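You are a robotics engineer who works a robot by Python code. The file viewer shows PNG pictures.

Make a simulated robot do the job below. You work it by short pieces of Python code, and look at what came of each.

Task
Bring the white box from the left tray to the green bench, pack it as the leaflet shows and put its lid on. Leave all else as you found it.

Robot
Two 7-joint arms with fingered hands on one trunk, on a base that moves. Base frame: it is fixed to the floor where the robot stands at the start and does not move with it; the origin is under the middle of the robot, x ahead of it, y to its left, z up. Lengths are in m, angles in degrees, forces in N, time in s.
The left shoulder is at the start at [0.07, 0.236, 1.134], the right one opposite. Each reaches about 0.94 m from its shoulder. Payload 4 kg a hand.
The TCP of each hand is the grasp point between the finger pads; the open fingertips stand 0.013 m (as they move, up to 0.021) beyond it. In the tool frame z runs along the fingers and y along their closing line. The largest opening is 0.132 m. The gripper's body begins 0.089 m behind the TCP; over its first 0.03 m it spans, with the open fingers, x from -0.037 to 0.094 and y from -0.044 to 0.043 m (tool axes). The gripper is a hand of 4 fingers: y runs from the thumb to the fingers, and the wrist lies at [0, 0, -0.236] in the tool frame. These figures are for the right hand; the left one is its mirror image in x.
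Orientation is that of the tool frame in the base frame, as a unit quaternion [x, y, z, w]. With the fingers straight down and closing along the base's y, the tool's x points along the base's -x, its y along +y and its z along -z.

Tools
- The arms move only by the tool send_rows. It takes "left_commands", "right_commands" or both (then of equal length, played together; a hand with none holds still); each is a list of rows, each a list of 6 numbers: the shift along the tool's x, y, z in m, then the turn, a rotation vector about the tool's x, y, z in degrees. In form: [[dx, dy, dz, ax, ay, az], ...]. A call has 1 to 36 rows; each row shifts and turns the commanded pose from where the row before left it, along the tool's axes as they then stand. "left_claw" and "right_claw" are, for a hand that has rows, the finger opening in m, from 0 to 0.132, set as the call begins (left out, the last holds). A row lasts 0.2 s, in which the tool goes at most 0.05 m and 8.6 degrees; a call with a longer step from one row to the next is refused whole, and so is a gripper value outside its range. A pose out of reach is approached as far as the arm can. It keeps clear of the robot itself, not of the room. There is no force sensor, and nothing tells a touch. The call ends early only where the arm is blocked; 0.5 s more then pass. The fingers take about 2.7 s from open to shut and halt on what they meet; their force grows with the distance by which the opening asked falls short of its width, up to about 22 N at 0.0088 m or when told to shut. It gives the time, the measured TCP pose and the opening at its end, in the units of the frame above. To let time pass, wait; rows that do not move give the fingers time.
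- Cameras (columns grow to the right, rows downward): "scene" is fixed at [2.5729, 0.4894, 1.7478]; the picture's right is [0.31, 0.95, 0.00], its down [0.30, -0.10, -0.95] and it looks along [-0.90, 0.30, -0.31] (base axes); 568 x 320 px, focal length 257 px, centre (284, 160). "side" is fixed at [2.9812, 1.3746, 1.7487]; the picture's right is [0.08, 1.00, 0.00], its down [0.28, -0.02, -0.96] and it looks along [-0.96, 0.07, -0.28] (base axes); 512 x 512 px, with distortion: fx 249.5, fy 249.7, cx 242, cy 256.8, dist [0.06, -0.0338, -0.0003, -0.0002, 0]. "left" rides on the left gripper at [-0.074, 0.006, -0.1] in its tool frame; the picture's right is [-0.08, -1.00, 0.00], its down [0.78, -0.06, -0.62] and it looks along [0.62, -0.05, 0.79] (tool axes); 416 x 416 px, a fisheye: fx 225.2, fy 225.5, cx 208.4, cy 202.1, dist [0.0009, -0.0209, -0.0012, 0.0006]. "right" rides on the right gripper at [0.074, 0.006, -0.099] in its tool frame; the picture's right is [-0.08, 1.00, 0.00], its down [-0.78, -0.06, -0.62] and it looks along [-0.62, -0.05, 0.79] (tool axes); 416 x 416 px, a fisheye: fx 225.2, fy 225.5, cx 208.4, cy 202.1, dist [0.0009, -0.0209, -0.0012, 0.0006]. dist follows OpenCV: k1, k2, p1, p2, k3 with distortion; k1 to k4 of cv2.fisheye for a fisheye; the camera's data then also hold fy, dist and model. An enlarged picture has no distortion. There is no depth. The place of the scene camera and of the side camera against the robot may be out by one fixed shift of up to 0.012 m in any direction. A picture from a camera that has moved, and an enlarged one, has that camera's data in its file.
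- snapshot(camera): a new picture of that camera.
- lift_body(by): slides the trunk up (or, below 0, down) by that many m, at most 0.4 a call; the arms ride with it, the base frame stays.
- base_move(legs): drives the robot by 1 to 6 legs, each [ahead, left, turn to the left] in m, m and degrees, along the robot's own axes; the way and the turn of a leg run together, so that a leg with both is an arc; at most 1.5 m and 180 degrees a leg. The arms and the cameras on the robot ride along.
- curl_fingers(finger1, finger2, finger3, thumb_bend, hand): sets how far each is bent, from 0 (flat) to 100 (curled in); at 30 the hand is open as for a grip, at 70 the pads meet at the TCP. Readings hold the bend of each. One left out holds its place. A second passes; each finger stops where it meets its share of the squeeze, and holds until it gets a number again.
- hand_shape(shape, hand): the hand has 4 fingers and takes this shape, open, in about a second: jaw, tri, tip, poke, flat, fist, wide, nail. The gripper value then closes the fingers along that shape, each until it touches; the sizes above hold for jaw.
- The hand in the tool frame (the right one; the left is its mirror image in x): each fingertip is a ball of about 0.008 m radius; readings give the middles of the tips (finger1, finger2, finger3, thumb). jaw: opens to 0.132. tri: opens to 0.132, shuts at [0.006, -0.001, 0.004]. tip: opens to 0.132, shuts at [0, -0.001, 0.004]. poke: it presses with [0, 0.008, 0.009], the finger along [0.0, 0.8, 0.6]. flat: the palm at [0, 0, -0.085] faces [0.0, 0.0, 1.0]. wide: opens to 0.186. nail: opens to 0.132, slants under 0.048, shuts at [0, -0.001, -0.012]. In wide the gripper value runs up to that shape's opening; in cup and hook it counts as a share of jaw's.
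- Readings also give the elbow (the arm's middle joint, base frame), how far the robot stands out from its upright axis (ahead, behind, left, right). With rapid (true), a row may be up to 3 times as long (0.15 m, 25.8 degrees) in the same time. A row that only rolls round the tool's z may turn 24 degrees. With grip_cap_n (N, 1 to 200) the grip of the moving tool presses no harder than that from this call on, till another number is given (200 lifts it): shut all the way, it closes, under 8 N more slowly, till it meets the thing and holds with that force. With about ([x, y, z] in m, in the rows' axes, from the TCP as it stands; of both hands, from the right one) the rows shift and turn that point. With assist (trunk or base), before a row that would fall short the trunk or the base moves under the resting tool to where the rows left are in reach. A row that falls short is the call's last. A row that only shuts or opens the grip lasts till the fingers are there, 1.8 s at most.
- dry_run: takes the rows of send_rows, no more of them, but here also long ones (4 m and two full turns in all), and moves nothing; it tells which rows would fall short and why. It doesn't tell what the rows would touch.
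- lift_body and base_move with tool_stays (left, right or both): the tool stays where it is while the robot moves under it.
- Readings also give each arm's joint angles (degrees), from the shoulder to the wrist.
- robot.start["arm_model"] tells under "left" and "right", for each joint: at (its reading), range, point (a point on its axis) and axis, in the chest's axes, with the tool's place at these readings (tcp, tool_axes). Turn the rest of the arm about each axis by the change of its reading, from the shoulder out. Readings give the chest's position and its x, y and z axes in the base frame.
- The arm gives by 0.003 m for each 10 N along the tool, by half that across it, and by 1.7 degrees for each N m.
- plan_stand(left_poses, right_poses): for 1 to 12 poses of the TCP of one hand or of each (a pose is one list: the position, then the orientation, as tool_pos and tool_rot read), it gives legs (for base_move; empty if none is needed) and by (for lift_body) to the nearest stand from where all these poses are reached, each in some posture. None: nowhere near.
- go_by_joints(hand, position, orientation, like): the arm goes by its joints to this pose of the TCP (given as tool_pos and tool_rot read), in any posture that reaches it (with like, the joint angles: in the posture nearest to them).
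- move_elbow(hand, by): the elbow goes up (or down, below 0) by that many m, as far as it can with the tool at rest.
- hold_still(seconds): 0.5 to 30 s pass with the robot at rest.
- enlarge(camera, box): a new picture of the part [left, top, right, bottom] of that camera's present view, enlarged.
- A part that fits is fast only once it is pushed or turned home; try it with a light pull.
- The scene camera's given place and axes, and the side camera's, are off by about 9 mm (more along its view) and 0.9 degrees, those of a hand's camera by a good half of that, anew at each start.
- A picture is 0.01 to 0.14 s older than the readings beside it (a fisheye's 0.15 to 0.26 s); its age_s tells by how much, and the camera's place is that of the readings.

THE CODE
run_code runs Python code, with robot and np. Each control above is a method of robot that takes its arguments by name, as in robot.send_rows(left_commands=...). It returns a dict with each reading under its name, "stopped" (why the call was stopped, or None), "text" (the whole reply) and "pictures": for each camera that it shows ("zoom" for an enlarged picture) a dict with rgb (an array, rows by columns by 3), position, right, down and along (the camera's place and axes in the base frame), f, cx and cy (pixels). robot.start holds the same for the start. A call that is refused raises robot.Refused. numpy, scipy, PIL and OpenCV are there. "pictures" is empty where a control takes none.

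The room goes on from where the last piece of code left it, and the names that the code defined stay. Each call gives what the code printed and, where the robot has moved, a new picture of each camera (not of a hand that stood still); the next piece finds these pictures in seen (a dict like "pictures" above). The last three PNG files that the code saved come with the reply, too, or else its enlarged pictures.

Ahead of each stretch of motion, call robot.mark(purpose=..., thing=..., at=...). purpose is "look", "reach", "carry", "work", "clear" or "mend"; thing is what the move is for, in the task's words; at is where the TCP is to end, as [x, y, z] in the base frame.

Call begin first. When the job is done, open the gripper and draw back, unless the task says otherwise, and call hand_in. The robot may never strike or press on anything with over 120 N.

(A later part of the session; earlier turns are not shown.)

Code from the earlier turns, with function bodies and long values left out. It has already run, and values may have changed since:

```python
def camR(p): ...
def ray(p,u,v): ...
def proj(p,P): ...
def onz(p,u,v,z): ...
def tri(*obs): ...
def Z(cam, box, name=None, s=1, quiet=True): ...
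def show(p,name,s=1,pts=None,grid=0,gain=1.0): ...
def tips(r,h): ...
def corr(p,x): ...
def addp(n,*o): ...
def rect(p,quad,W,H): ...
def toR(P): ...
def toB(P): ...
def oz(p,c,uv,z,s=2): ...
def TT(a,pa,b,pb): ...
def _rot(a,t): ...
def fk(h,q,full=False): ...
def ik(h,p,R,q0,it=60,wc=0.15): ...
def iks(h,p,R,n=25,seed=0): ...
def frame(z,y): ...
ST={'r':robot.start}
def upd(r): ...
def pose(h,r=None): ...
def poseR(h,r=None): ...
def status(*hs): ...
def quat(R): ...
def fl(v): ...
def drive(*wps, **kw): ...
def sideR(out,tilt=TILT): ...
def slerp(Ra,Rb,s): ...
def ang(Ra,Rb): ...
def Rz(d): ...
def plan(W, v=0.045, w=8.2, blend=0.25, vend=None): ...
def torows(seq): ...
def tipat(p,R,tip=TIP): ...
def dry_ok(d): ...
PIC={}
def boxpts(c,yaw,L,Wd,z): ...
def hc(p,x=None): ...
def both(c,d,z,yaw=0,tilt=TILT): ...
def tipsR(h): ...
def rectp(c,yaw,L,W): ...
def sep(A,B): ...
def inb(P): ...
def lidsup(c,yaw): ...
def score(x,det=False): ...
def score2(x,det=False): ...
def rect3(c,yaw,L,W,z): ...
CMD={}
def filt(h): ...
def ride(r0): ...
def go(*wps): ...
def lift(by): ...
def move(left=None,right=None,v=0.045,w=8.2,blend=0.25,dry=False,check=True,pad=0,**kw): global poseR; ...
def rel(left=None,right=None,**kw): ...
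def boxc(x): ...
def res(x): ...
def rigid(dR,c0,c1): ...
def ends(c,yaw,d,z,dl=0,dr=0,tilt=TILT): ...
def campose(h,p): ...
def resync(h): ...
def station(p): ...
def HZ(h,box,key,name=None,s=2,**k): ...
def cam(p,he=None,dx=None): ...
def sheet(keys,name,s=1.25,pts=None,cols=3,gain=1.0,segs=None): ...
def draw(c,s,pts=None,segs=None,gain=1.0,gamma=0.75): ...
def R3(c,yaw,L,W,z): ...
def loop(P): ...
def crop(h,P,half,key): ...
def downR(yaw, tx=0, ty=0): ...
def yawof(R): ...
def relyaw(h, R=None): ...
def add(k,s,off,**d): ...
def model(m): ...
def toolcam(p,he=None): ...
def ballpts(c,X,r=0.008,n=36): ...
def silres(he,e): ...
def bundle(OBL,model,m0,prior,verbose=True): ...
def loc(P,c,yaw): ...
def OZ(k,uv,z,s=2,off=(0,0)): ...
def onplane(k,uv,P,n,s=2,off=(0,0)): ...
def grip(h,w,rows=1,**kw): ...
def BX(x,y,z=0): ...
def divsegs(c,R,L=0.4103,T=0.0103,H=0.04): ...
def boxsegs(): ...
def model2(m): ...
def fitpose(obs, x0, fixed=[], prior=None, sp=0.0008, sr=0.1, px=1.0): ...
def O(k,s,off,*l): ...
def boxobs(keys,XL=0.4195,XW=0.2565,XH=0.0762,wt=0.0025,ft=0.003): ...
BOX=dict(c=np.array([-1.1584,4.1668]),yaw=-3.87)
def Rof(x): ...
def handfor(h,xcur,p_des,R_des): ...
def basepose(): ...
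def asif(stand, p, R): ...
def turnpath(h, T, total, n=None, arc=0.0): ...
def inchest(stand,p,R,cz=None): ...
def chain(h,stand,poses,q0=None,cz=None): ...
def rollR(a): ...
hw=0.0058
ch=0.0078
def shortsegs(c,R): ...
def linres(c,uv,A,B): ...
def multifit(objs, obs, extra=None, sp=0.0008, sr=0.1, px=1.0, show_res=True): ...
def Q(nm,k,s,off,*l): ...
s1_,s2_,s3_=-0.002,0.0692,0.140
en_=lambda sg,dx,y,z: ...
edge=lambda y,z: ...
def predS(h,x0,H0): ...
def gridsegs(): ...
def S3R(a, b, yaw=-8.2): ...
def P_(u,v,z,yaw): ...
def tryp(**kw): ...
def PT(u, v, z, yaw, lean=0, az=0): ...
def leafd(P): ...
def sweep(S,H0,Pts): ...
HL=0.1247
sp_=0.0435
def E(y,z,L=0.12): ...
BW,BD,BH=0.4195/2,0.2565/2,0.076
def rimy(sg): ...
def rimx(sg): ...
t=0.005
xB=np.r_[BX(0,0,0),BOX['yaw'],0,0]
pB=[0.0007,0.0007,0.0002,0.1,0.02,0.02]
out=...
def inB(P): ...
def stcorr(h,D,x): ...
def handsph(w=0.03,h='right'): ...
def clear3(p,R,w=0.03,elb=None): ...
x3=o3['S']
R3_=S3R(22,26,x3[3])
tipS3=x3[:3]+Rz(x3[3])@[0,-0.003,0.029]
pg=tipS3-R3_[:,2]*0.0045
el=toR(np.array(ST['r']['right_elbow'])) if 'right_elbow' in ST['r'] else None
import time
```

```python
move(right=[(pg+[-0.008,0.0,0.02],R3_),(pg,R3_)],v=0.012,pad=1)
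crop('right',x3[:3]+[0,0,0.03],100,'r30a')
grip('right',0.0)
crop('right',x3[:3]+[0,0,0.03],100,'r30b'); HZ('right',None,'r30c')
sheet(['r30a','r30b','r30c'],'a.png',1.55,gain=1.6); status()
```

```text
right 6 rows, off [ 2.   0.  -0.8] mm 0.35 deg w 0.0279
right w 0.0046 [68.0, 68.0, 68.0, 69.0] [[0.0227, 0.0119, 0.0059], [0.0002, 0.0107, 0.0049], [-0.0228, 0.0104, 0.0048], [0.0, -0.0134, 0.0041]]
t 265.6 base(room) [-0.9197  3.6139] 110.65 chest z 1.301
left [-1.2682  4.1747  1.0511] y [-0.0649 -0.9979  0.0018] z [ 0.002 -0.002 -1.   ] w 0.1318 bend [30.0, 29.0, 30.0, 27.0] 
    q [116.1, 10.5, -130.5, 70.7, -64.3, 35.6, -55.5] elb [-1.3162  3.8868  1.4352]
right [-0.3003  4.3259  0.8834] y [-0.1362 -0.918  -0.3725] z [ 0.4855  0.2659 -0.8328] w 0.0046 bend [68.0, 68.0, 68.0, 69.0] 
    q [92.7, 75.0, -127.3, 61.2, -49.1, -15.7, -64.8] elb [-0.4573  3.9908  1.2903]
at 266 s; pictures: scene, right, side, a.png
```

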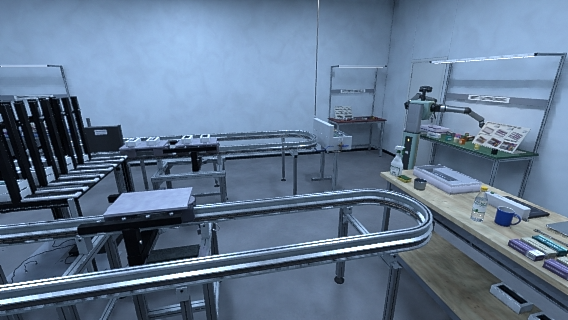

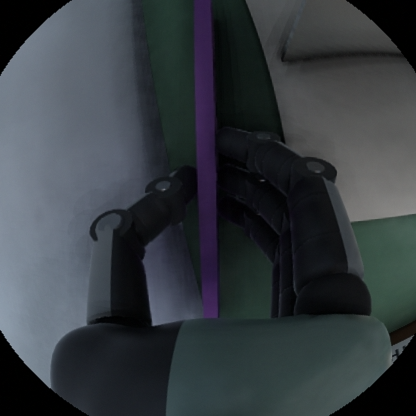

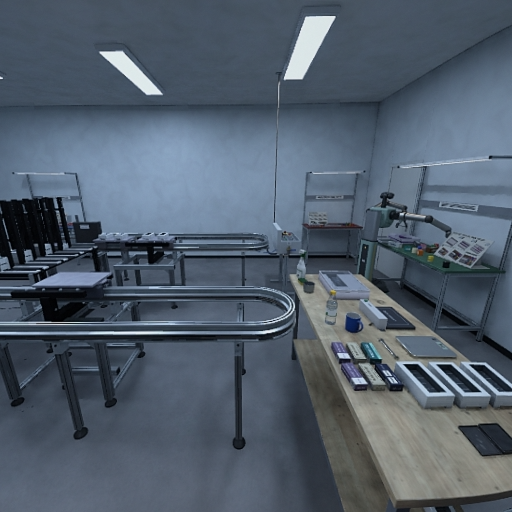

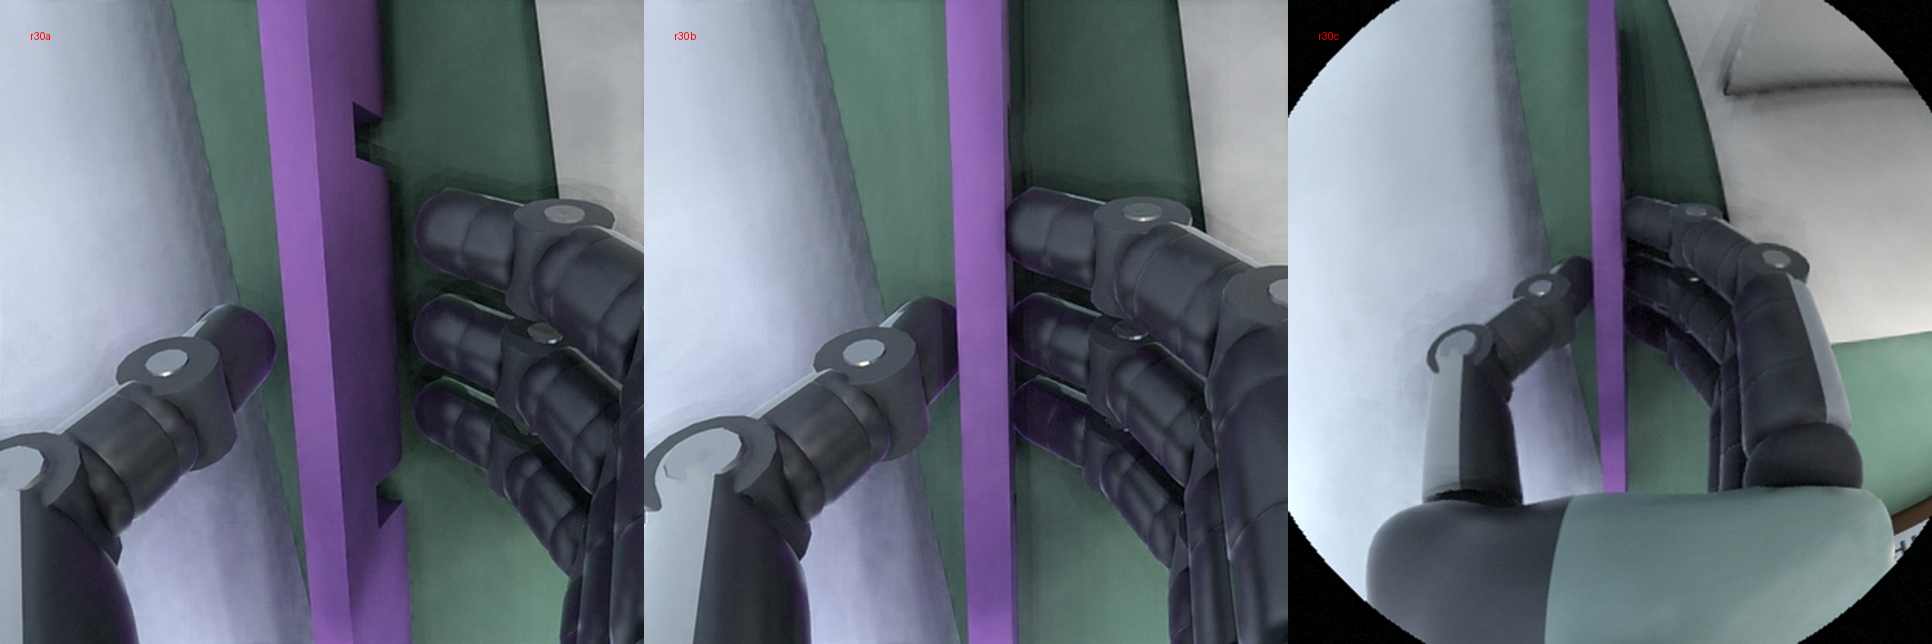

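```python
H0=(CMD['right'][0].copy(),CMD['right'][1].copy())
x0=np.r_[x3[:3]+Rz(x3[3])@[0,0.005,0.001],x3[3]-1.5,0,15]
cS,RS=predS('right',x0,H0)
sheet(['r30b','r30c'],'a.png',1.8,gain=1.6,segs=shortsegs(cS,RS)[0])
def Sx(p,yaw,roll=0,pitch=0): return handfor('right',x0,np.array(p,float),Rof([0,0,0,yaw,pitch,roll]))
c0=x0[:3]
wp=[Sx(c0+[-0.015,-0.01,0.04],x0[3],15),Sx(c0+[-0.10,-0.03,0.10],-7,14),Sx(c0+[-0.27,-0.07,0.125],0,12),Sx([-0.78,4.20,0.98],35,6),Sx([-0.96,4.17,0.972],72,0),Sx(BX(0.069,0,0.112),BOX['yaw']+90),Sx(BX(0.069,0,0.092),BOX['yaw']+90)]
S=move(right=wp,dry=True)['right']
W=sweep(S,H0,shortsegs(x0[:3],Rof(x0))[1]); print([round(float(leafd(w).min()),3) for w in W]); print([round(float(w[:,2].min()),3) for w in W]); print([round(float(w[:,1].max()),3) for w in W])
print([clear3(p,R,0.005)['leaf'] for p,R in S[:10]])
pL,RL=CMD['left']; LL=handsph(0.132,'left'); WL=LL[:,:3]@RL.T+pL; LR=handsph(0.005); 
for p,R in S[-4:]+[(S[-1][0]+[0,0,-0.089],S[-1][1])]:
    WR=LR[:,:3]@R.T+p; print((np.linalg.norm(WL[:,None]-WR[None],axis=2)-LL[:,3,None]-LR[None,:,3]).min().round(3),end=' ')
print(tryp(right=wp+[Sx(BX(0.069,0,0.003),BOX['yaw']+90)]))
```

```text
21 rows; every row is in reach
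[0.193, 0.178, 0.154, 0.137, 0.121, 0.112, 0.105, 0.113, 0.138, 0.173, 0.215, 0.259, 0.307, 0.356, 0.407, 0.46, 0.514, 0.568, 0.623, 0.677, 0.731, 0.736]
[0.851, 0.872, 0.904, 0.93, 0.951, 0.959, 0.965, 0.972, 0.976, 0.976, 0.977, 0.978, 0.978, 0.978, 0.976, 0.974, 0.973, 0.972, 0.97, 0.967, 0.963, 0.944]
[4.362, 4.357, 4.346, 4.335, 4.323, 4.309, 4.295, 4.281, 4.272, 4.273, 4.275, 4.276, 4.277, 4.28, 4.285, 4.289, 4.291, 4.291, 4.29, 4.289, 4.287, 4.287]
[0.0394, 0.0356, 0.048, 0.03, 0.0316, 0.0635, 0.1026, 0.1436, 0.1836, 0.222]
0.195 0.152 0.11 0.11 0.124 OK
at 266 s; pictures: scene, side, a.png
```

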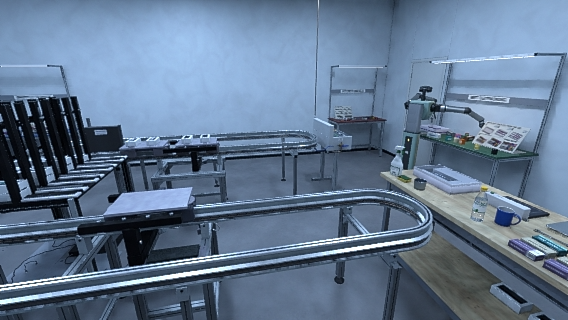

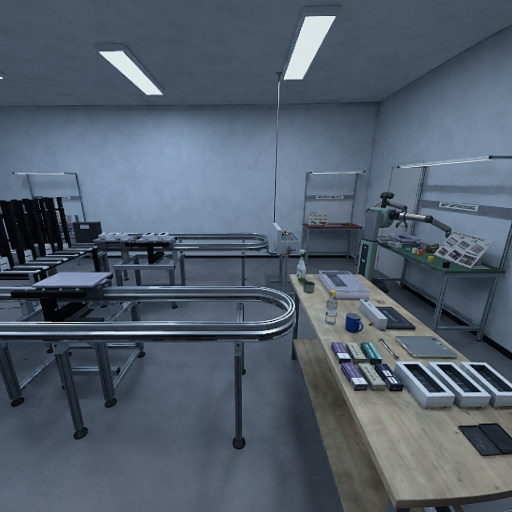

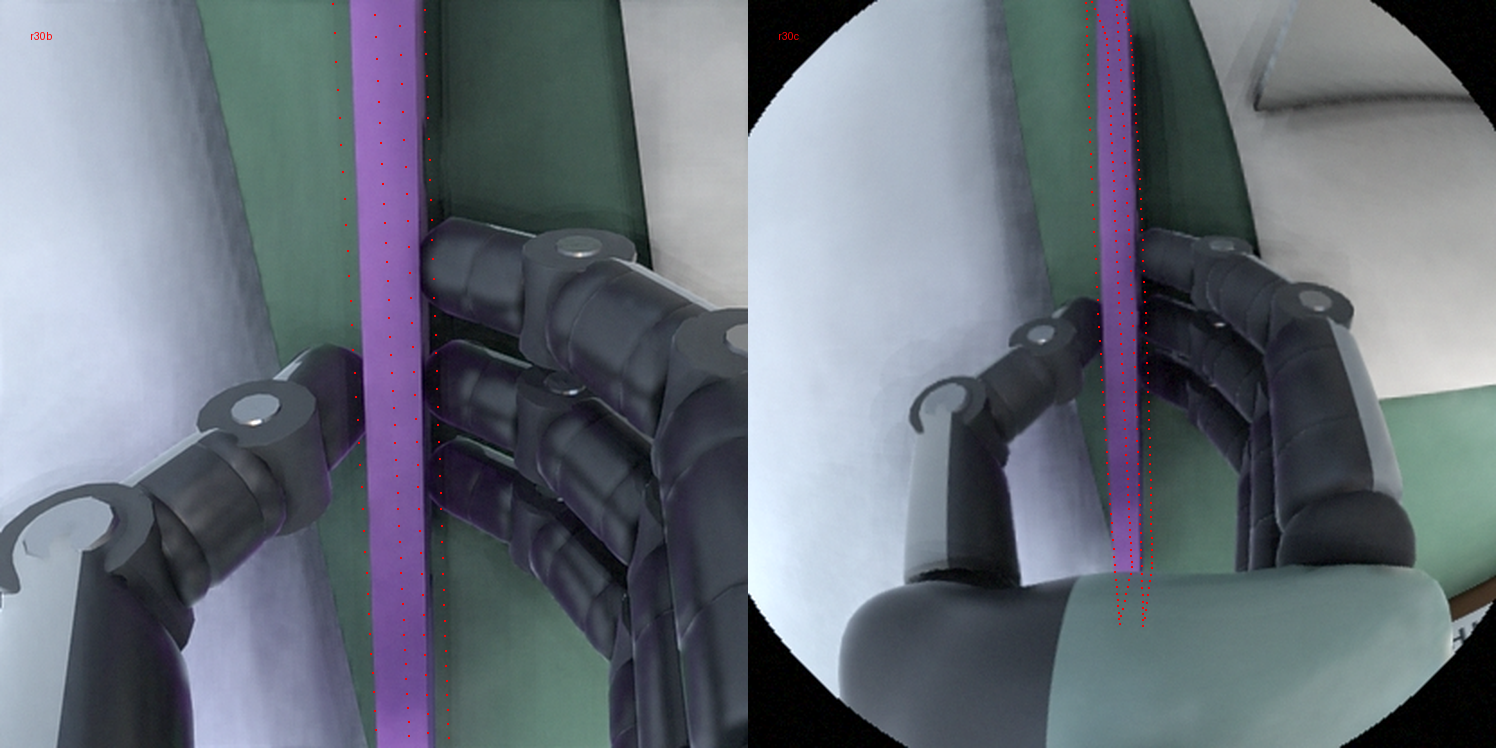

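```python
x0=np.r_[x3[:3]+Rz(x3[3])@[0,0.007,0.001],x3[3]-3,0,20]; c0=x0[:3]
wp=[Sx(c0+[-0.015,-0.01,0.04],x0[3],20),Sx(c0+[-0.10,-0.027,0.10],-8,18),Sx(c0+[-0.27,-0.07,0.125],0,15),Sx([-0.78,4.20,0.98],35,8),Sx([-0.96,4.17,0.972],72,0),Sx(BX(0.069,0,0.112),BOX['yaw']+90),Sx(BX(0.069,0,0.092),BOX['yaw']+90)]
robot.mark(purpose='carry',thing='cross divider',at=fl(toB(Sx(BX(0.069,0,0.003),BOX['yaw']+90)[0])))
move(right=wp,v=[0.02,0.035,0.045,0.045,0.045,0.04,0.02],pad=2); status()
cS,RS=predS('right',x0,H0)
crop('left',BX(0.07,0.09,0.09),50,'a1'); crop('left',BX(0.07,-0.07,0.09),50,'a2'); crop('left',BX(0.07,0,0.04),45,'a3')
crop('right',BX(0.07,-0.06,0.1),55,'b1'); crop('right',BX(0.07,0.08,0.08),80,'b2'); HZ('right',None,'b3')
sheet(['a1','a2','a3'],'a.png',1.6,gain=1.3); sheet(['b1','b2','b3'],'b.png',1.6,gain=1.3); sheet(['a1','a2','a3','b1','b2','b3'],'c.png',1.2,segs=shortsegs(cS,RS)[0]+boxsegs(),gain=1.3)
```

```text
right 26 rows, off [-0.4  1.5  1.7] mm 0.51 deg w 0.0049
t 271.6 base(room) [-0.9197  3.6139] 110.65 chest z 1.3036
left [-1.2699  4.1741  1.0501] y [-0.0649 -0.9979  0.0016] z [ 0.004  -0.0019 -1.    ] w 0.1318 bend [30.0, 29.0, 30.0, 27.0] 
    q [115.9, 10.5, -130.4, 70.9, -64.2, 35.3, -55.2] elb [-1.3174  3.8838  1.4389]
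right [-1.0896  4.163   0.9785] y [ 0.9989 -0.0246 -0.0394] z [-0.0253  0.4232 -0.9057] w 0.0049 bend [68.0, 69.0, 69.0, 69.0] 
    q [109.2, 4.9, -120.3, 100.8, -67.9, -9.8, -63.2] elb [-0.8384  4.0799  1.4012]
at 272 s; pictures: scene, right, side, a.png, b.png, c.png
```

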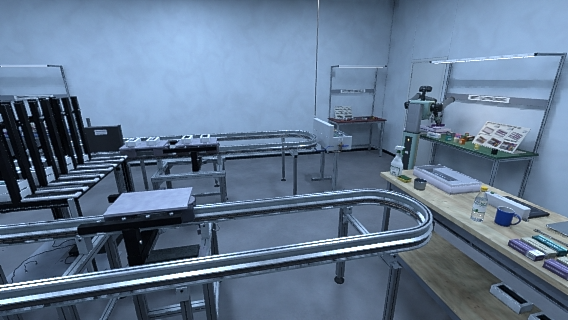

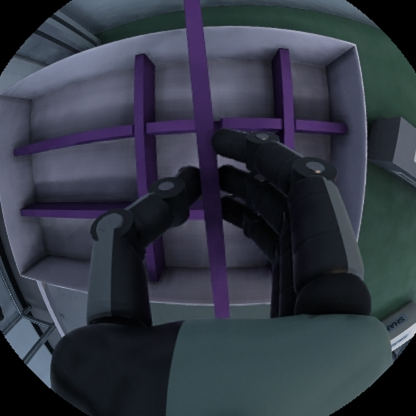

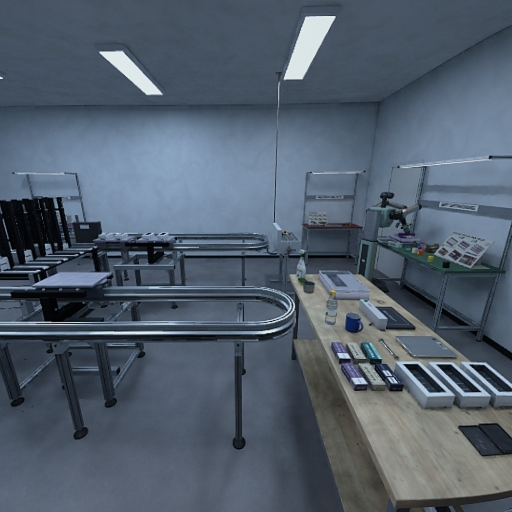

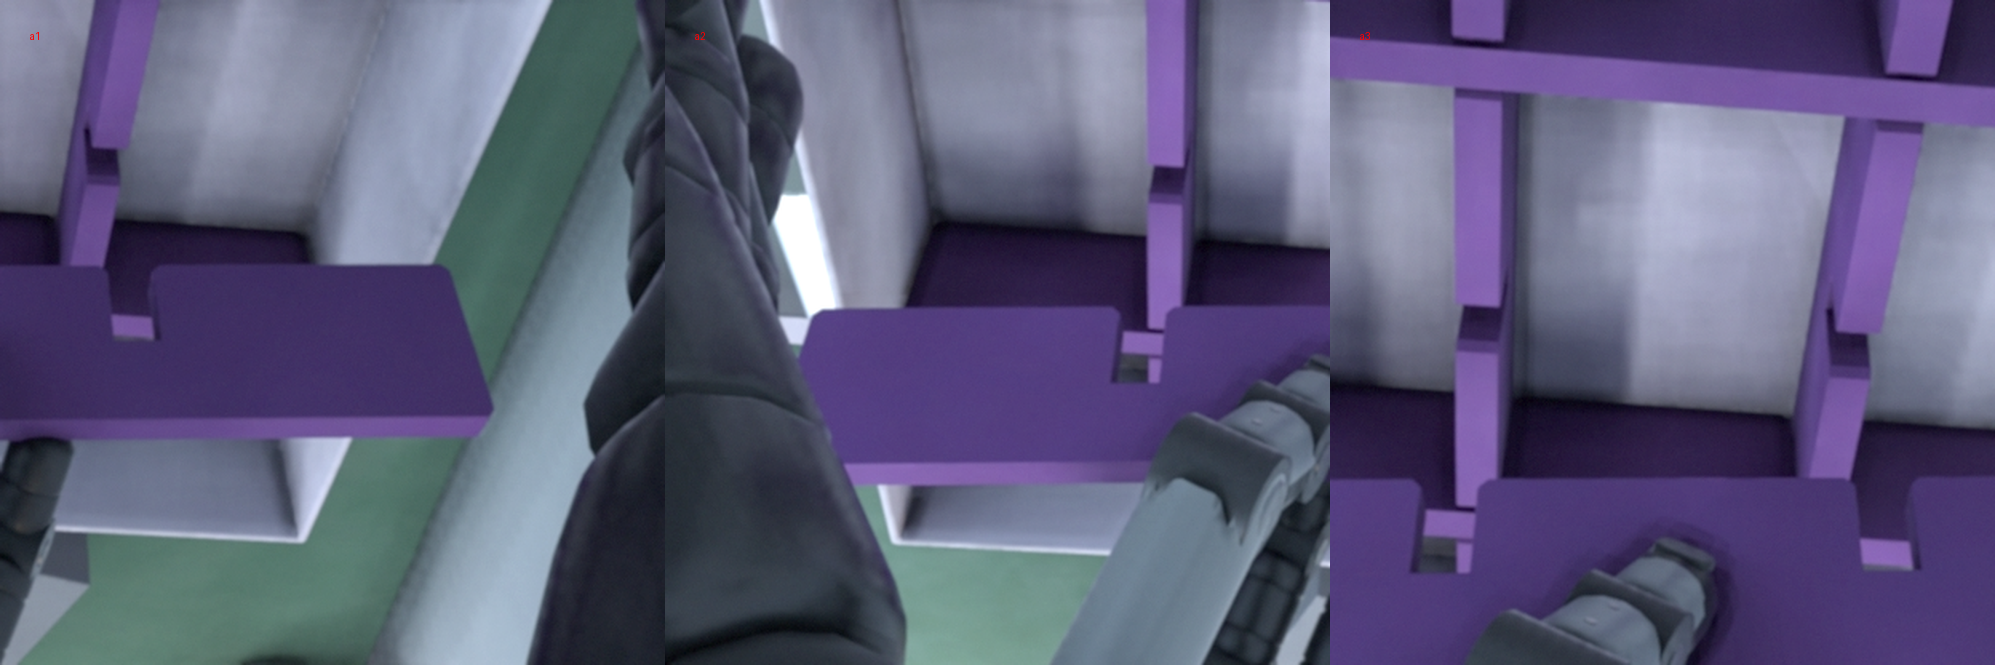

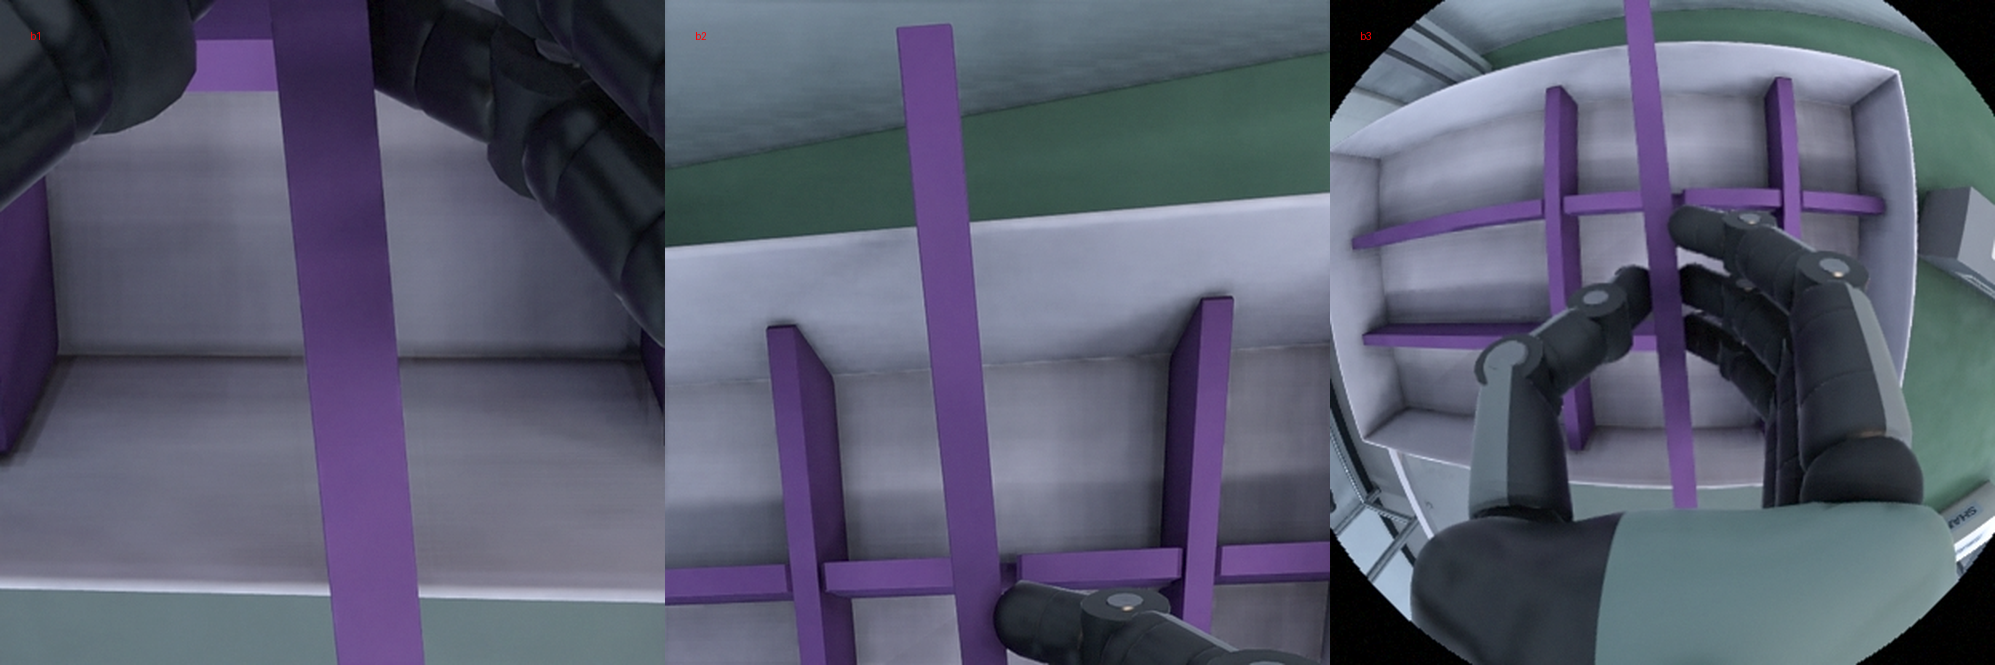

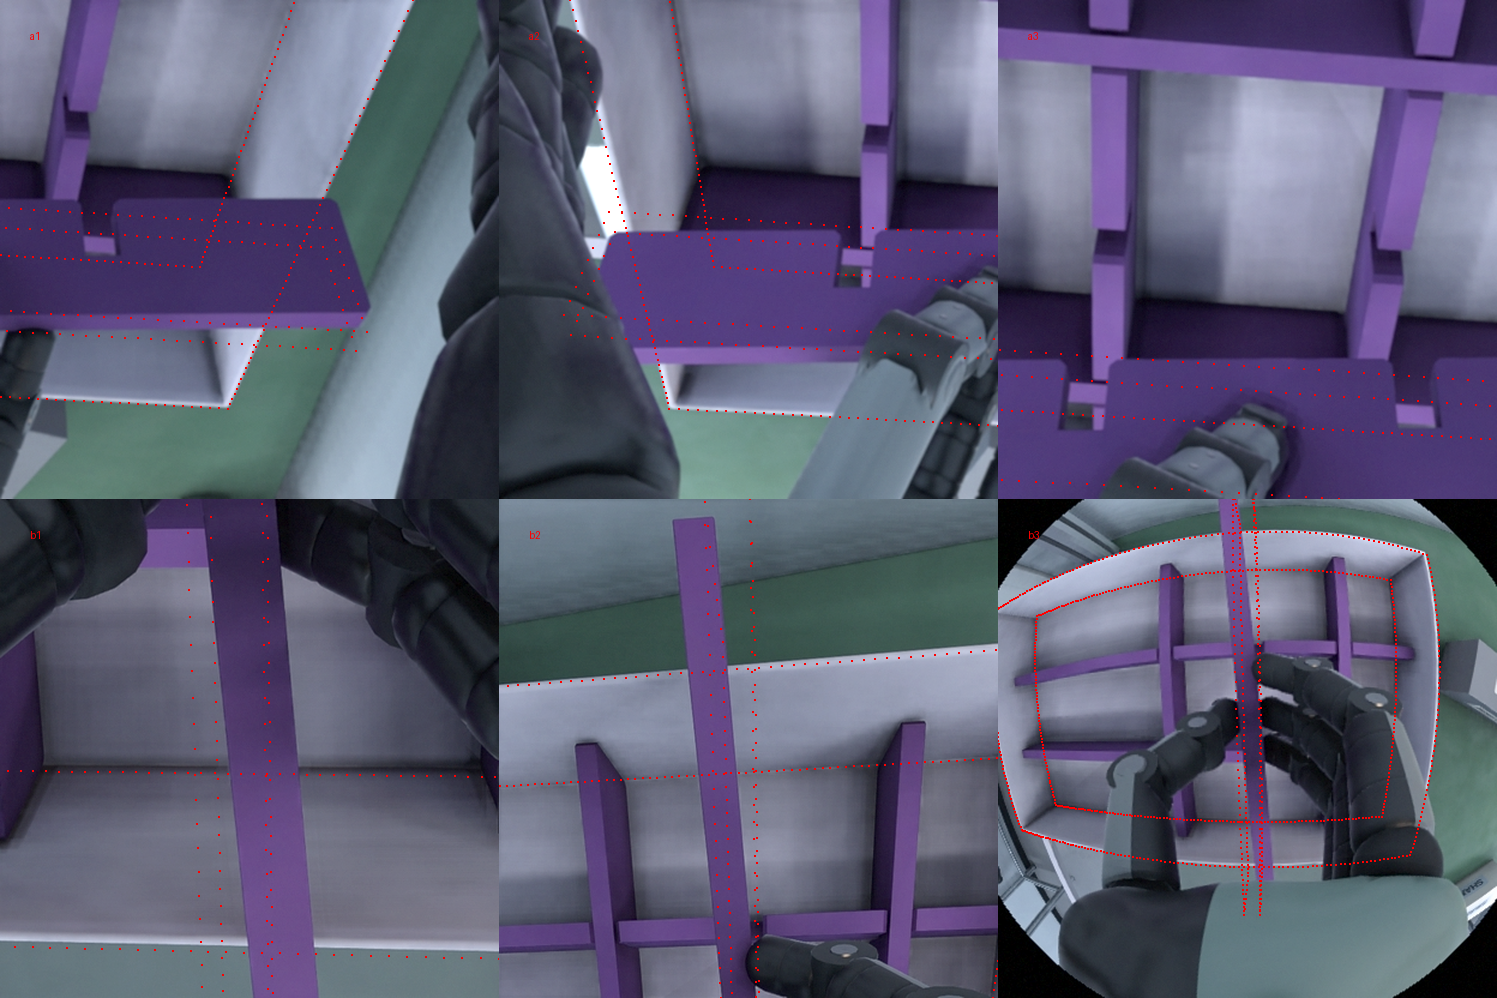

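```python
obs=Q('S','a1',1.6,0,((437,265),(HL-.002,t,0)),((446,271),(HL,t,.002)),((493,408),(HL,t,.038)),((476,436),(HL-.002,-t,.04)),((113,340),(sp_-hw,t,.02)),((160,340),(sp_+hw,t,.02)),((163,266),(sp_+ch,t,0)),((97,266),(sp_-ch,t,0)))
obs+=Q('S','a2',1.6,665,((822,310),(-HL+.002,t,0)),((812,318),(-HL,t,.002)),((1112,382),(-sp_-hw,t,.02)),((1161,382),(-sp_+hw,t,.02)),((1112,307),(-sp_-ch,t,0)),((1177,307),(-sp_+ch,t,0)),((848,463),E(t,.04)),((853,484),E(-t,.04)),((1148,460),E(t,.04)),((1142,482),E(-t,.04)))
obs+=Q('S','a3',1.6,1330,((1411,573),(-sp_-hw,t,.02)),((1472,573),(-sp_+hw,t,.02)),((1864,570),(sp_-hw,t,.02)),((1922,570),(sp_+hw,t,.02)))
obs+=Q('S','b1',1.6,0,((270,0),E(t,.04)),((367,0),E(-t,.04)),((338,664),E(t,.04)),((424,664),E(-t,.04)))
obs+=Q('S','b2',1.6,665,((897,28),(HL,t,.038)),((951,24),(HL,-t,.038)),((958,664),E(t,.04)),((999,570),E(-t,.04)))
obs+=Q('L2','a3',1.6,1330,((1456,303),(s2_-ch,-t,.04)),((1501,306),(s2_-ch,t,.04)),((1457,349),(s2_+ch,-t,.04)),((1498,352),(s2_+ch,t,.04)))
obs+=Q('L1','a3',1.6,1330,((1838,329),(s2_-ch,-t,.04)),((1881,333),(s2_-ch,t,.04)),((1830,376),(s2_+ch,-t,.04)),((1869,379),(s2_+ch,t,.04)))
obs+=Q('L1','b2',1.6,665,((1023,556),(s2_+ch,t,.04)),((1175,549),(s3_-ch,t,.04)),((1174,578),(s3_-ch,-t,.04)),((829,563),(s1_+ch,t,.04)),((831,596),(s1_+ch,-t,.04)))
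obs+=Q('B','a1',1.6,0,((551,0),rimy(1)),((440,262),rimy(1)),((303,544),(BW,BD,BH)))+Q('B','a2',1.6,665,((763,5),rimy(-1)),((893,545),(BW,-BD,BH)))+Q('B','b1',1.6,0,((0,590),rimy(-1)),((664,604),rimy(-1)))+Q('B','b2',1.6,665,((665,246),rimy(1)),((1329,193),rimy(1)))
xS0=np.r_[cS,BOX['yaw']+90,0,0]
out,e,D=multifit({'S':(xS0,[.01,.01,.01,10,10,10]),'L1':(out['L1'],[.003,.003,.0002,0.3,.02,.02]),'L2':(out['L2'],[.003,.003,.0002,0.3,.02,.02]),'B':(xB,pB)},obs,px=1.3)
for k in('L1','L2'): print(k,'slot3',inB(out[k][:3]+Rof(out[k])@[s3_,0,0]),'slot2',inB(out[k][:3]+Rof(out[k])@[s2_,0,0]))
print('S',inB(out['S'][:3])); print((tipsR('right')-out['S'][:3])@Rof(out['S']))
```

```text
S in box mm [65.2  1.3 92.6] yaw 94.21 pitch,roll [1.39 8.36] sd [0.8 0.5 0.4] [0.12 0.15 0.81]
L1 in box mm [ 1.3 43.   3. ] yaw 0.59 pitch,roll [0.02 0.  ] sd [0.7 0.6 0.2] [0.23 0.02 0.02]
L2 in box mm [  0.3 -43.1   3.8] yaw 0.07 pitch,roll [-0.  0.] sd [0.8 0.7 0.2] [0.29 0.02 0.02]
B in box mm [-0.2  0.6  0. ] yaw 0.02 pitch,roll [0. 0.] sd [0.6 0.5 0.2] [0.08 0.02 0.02]
stations [('left', array([-1. ,  0.1,  0. ]), array([ 0.01, -0.01,  0.05])), ('right', array([ 1.2, -0.8, -0.3]), array([-0.03, -0.02, -0.05]))]
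big [('S', 'a1', [273.0, 166.0], [3.0, 0.5]), ('S', 'a1', [279.0, 169.0], [3.4, 0.9]), ('B', 'a1', [275.0, 164.0], [-2.9])]
L1 slot3 [141.6  43.8   2.9] slot2 [70.8 43.1  2.9]
L2 slot3 [140.5 -43.6   3.7] slot2 [ 69.7 -43.6   3.7]
S [65.4  0.7 92.5]
[[ 0.0205 -0.0094  0.0411]
 [ 0.0005 -0.0098  0.0314]
 [-0.0205 -0.0091  0.0211]
 [ 0.0004  0.0129  0.0317]]
at 272 s; pictures: none, as the robot has not moved
```

```python
xS=stcorr('right',D,out['S']); dR=[v for k,v in D.items() if k[0]=='right'][0][:3]
RS=Rz(BOX['yaw']+89.8); cS=BX(0.0700,0.0005,0.079)
T1=handfor('right',xS,cS-dR,RS)
move(right=[T1],v=0.012,w=3.5,pad=2)
crop('left',BX(0.07,0.09,0.09),50,'a1'); crop('left',BX(0.07,-0.07,0.09),50,'a2'); crop('right',BX(0.07,0.08,0.08),80,'b2')
sheet(['a1','a2','b2'],'a.png',1.6,segs=shortsegs(cS,RS)[0]+boxsegs(),gain=1.3)
```

```text
right 6 rows, off [ 0.7 -0.8  0.7] mm 0.19 deg w 0.0049
at 273 s; pictures: scene, right, side, a.png
```

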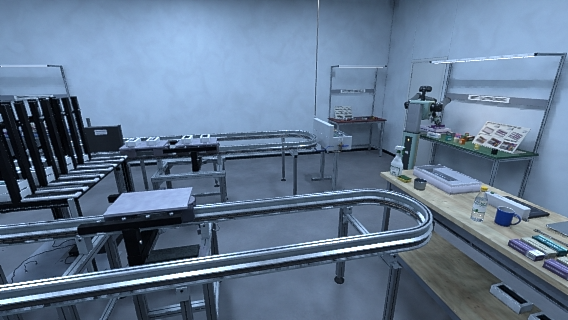

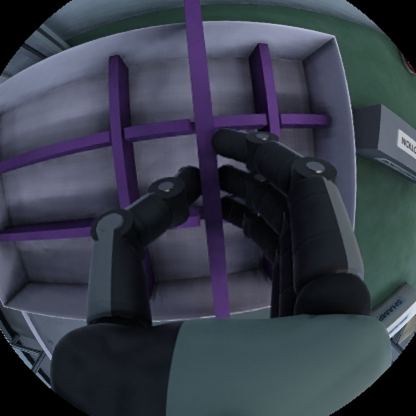

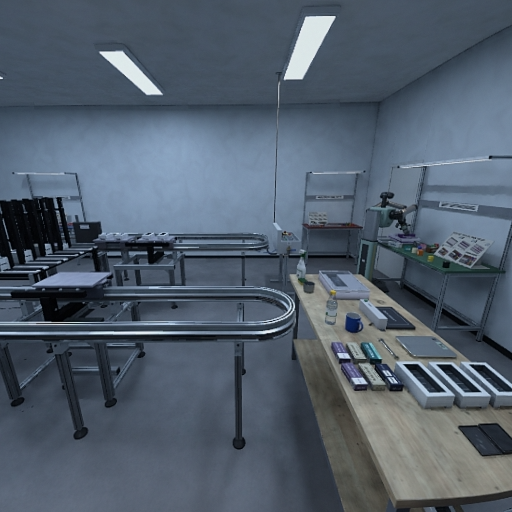

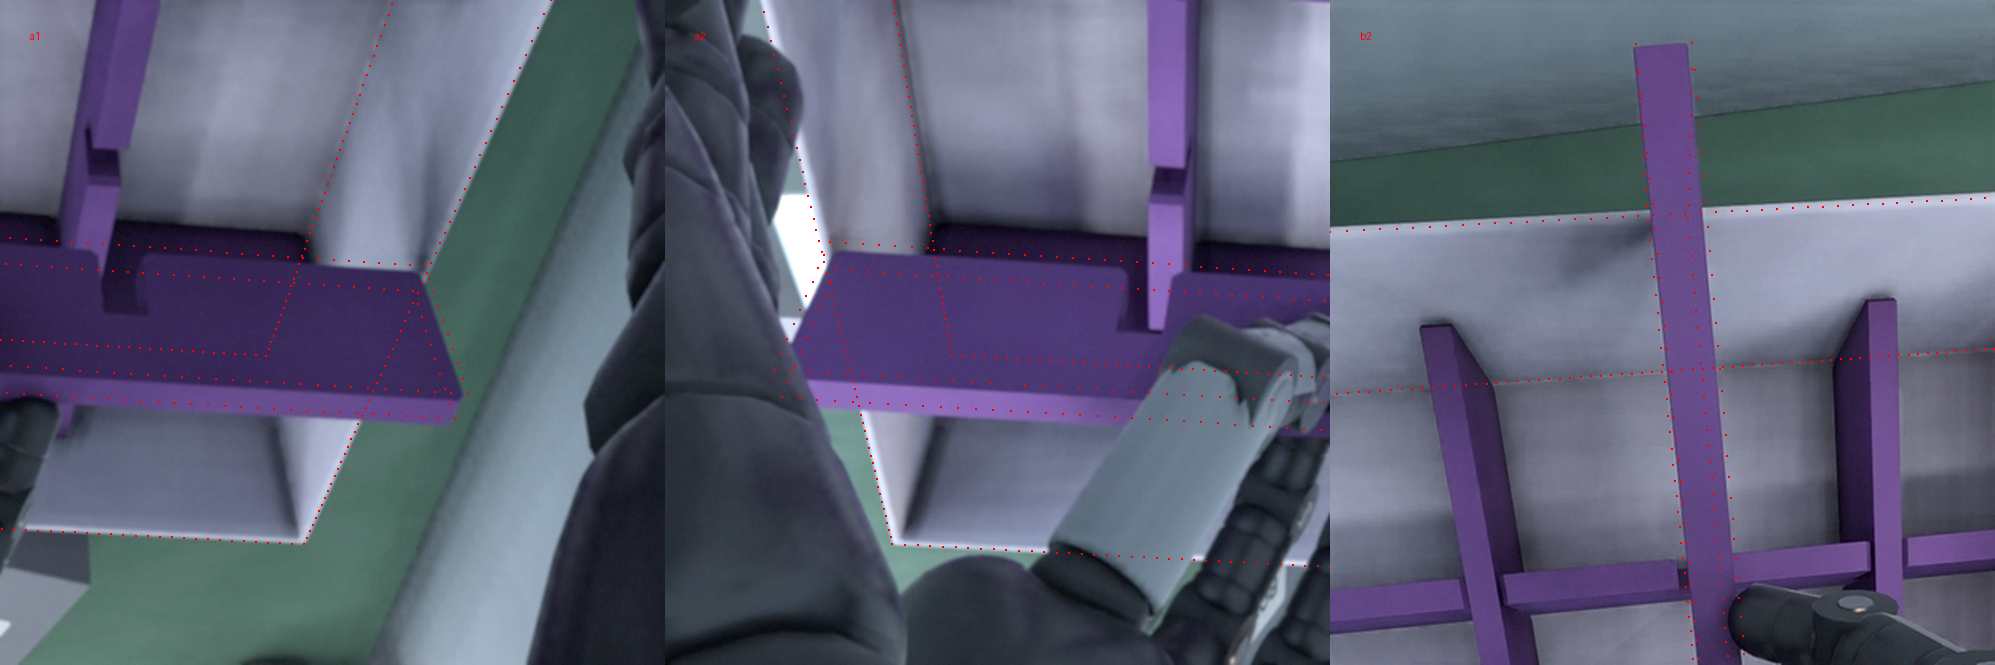

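```python
rel(right=[0,0,-0.034],v=0.012,pad=2)
cS=BX(0.0700,0.0005,0.046)
crop('left',BX(0.07,0.07,0.05),40,'a1'); crop('left',BX(0.07,-0.06,0.05),40,'a2'); crop('right',BX(0.07,0.045,0.04),35,'b2')
sheet(['a1','a2','b2'],'a.png',1.6,segs=shortsegs(cS,RS)[0]+boxsegs(),gain=1.4)
```

```text
right 6 rows, off [ 0.6  0.1 -1. ] mm 0.25 deg w 0.0049
at 274 s; pictures: scene, right, side, a.png
```

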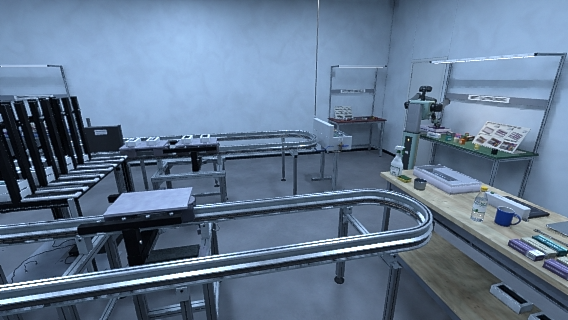

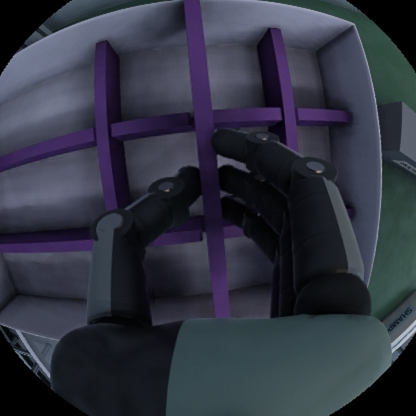

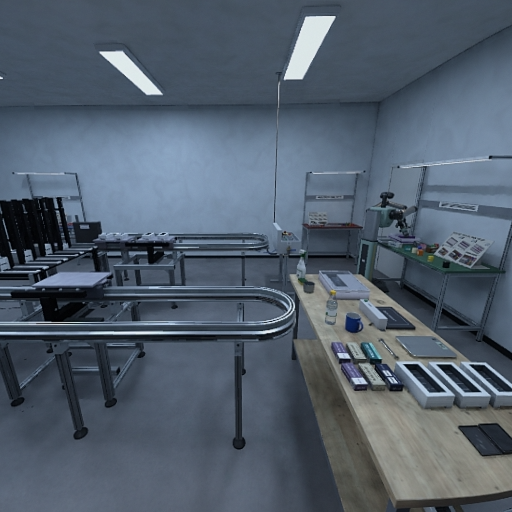

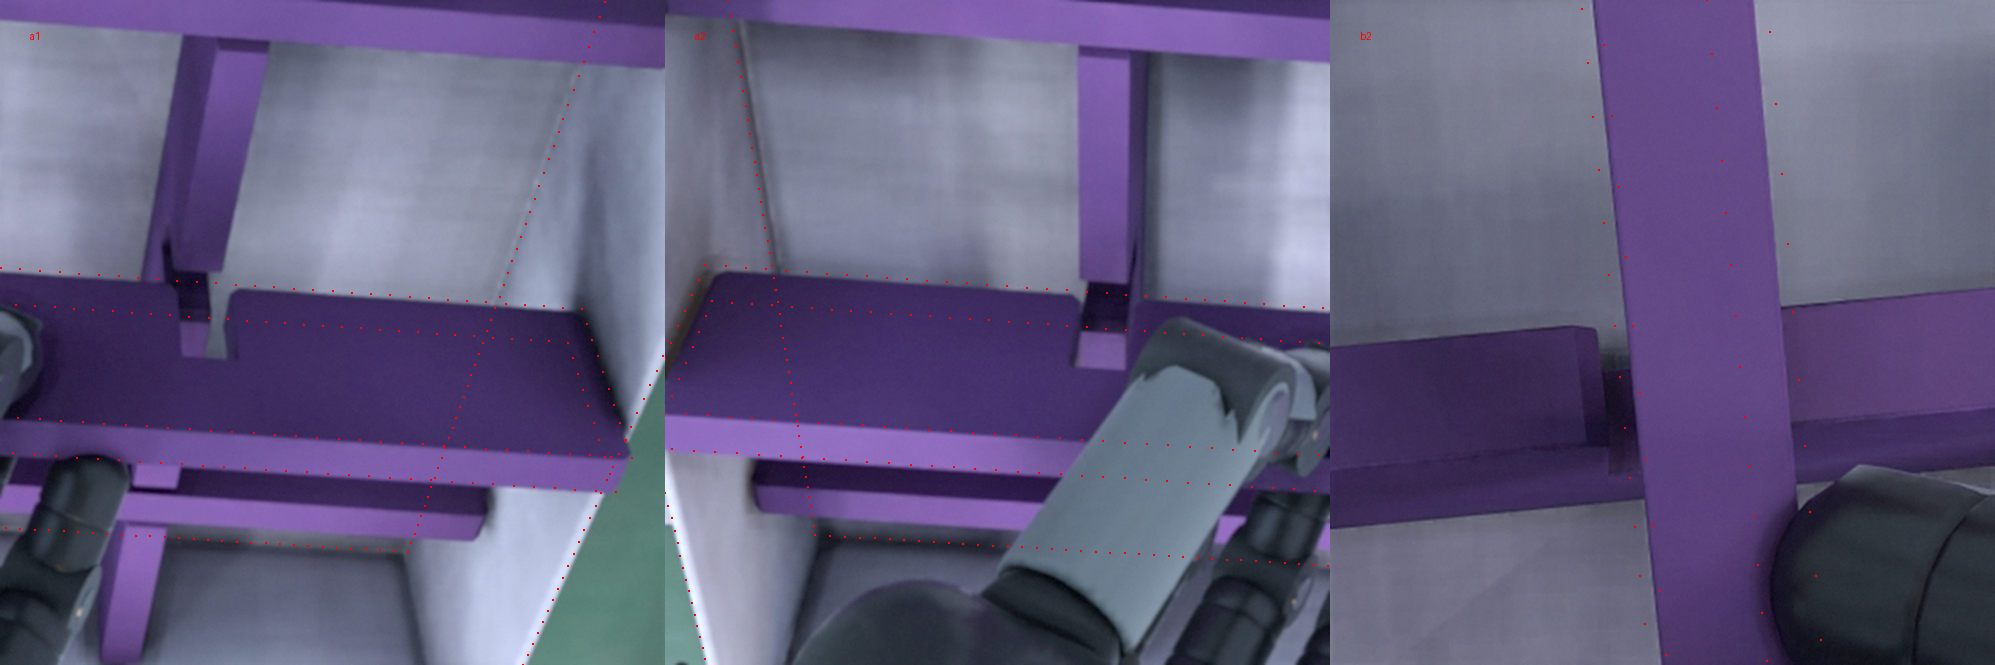

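```python
dx=Rz(BOX['yaw'])@np.array([0.0,-0.001,0])
rel(right=[dx+[0,0,-0.003],dx+[0,0,-0.037]],v=0.008,pad=1)
cS=BX(0.07,-0.0005,0.009)
crop('left',BX(0.07,0.07,0.04),45,'a1'); crop('left',BX(0.07,-0.06,0.04),45,'a2'); crop('right',BX(0.07,0.0,0.04),70,'b2')
sheet(['a1','a2','b2'],'a.png',1.6,segs=shortsegs(cS,RS)[0],gain=1.4)
```

```text
right 7 rows, off [ 0.5 -0.   1. ] mm 0.2 deg w 0.0048
at 276 s; pictures: scene, right, side, a.png
```

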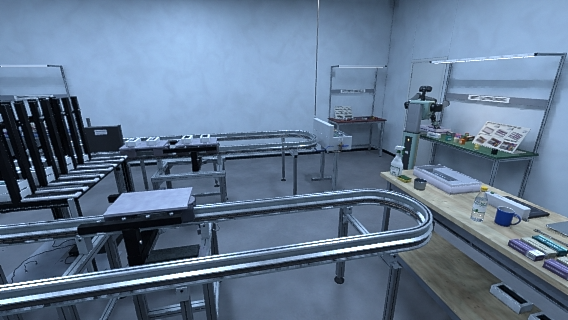

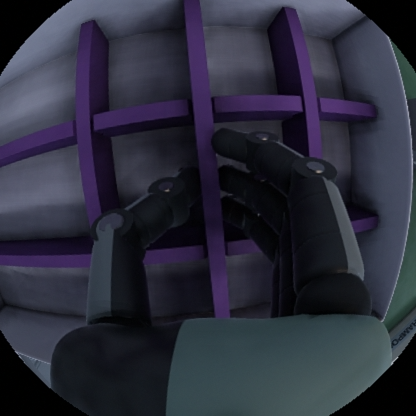

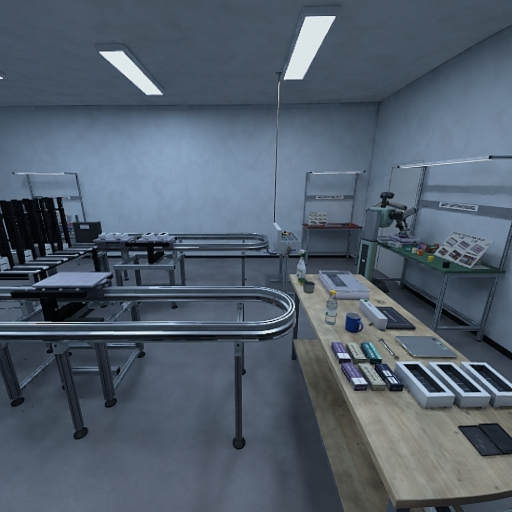

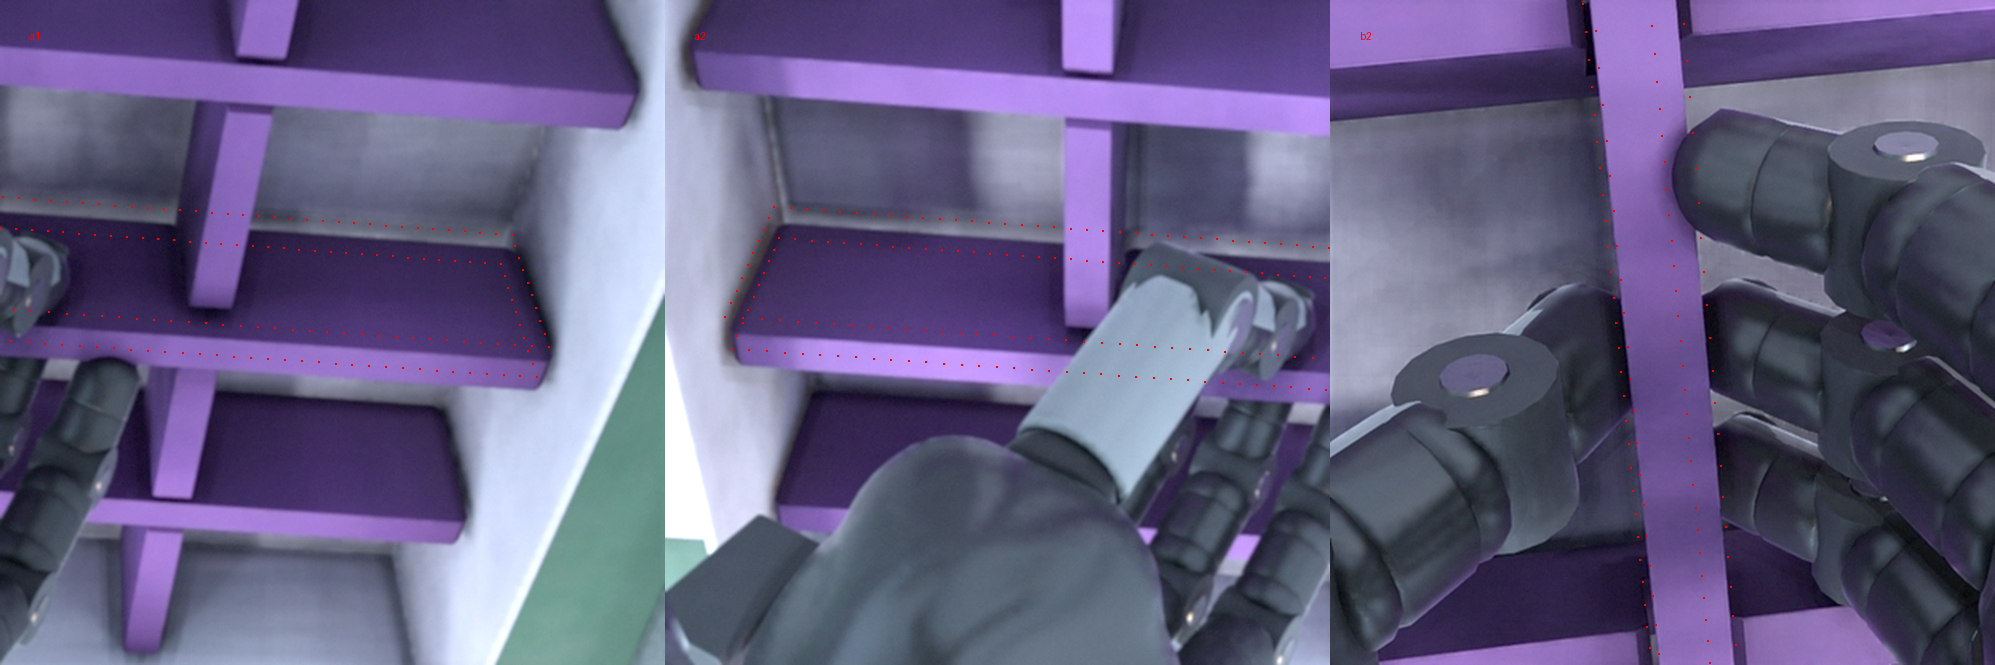

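```python
rel(right=[0,0,-0.0055],v=0.006,pad=0)
p,R=CMD['right']
robot.mark(purpose='clear',thing='cross divider',at=fl(toB(p-0.10*R[:,2])))
grip('right',0.026)
move(right=[(p+[0,-0.008,0.035],R),(p+[0.02,-0.02,0.12],slerp(R,downR(-15),0.5))],v=0.035,pad=1)
crop('left',BX(0.09,0,0.04),85,'a1'); HZ('right',None,'b3'); crop('right',BX(0.07,0.06,0.04),60,'b2')
sheet(['a1','b3','b2'],'a.png',1.6,gain=1.4)
HZ('left',[40,120,200,340],'lf1'); HZ('left',[230,140,390,340],'lf2')
sheet(['lf1','lf2'],'b.png',2,gain=2.0); status()
```

```text
right 1 rows, off [-0.7  0.9  1.4] mm 0.16 deg w 0.0048
right w 0.0242 [62.0, 62.0, 62.0, 63.0] [[0.0229, 0.0205, 0.0063], [0.0004, 0.0217, 0.0054], [-0.0235, 0.0208, 0.0061], [0.0005, -0.0235, 0.0038]]
right 6 rows, off [ 1.2 -0.1  0.8] mm 0.21 deg w 0.0246
t 279.1 base(room) [-0.9197  3.6139] 110.65 chest z 1.3031
left [-1.2702  4.1745  1.0496] y [-0.0669 -0.9978  0.0016] z [ 0.004  -0.0019 -1.    ] w 0.1318 bend [30.0, 29.0, 30.0, 27.0] 
    q [115.9, 10.4, -130.5, 70.8, -64.2, 35.4, -55.3] elb [-1.3158  3.8831  1.4391]
right [-1.0682  4.1397  1.0089] y [ 0.9843 -0.1701  0.0477] z [ 0.0851  0.2195 -0.9719] w 0.0246 bend [62.0, 62.0, 62.0, 62.0] 
    q [113.4, 6.1, -118.2, 97.6, -71.1, 9.3, -61.3] elb [-0.8316  4.0755  1.4299]
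at 279 s; pictures: scene, right, side, a.png, b.png
```

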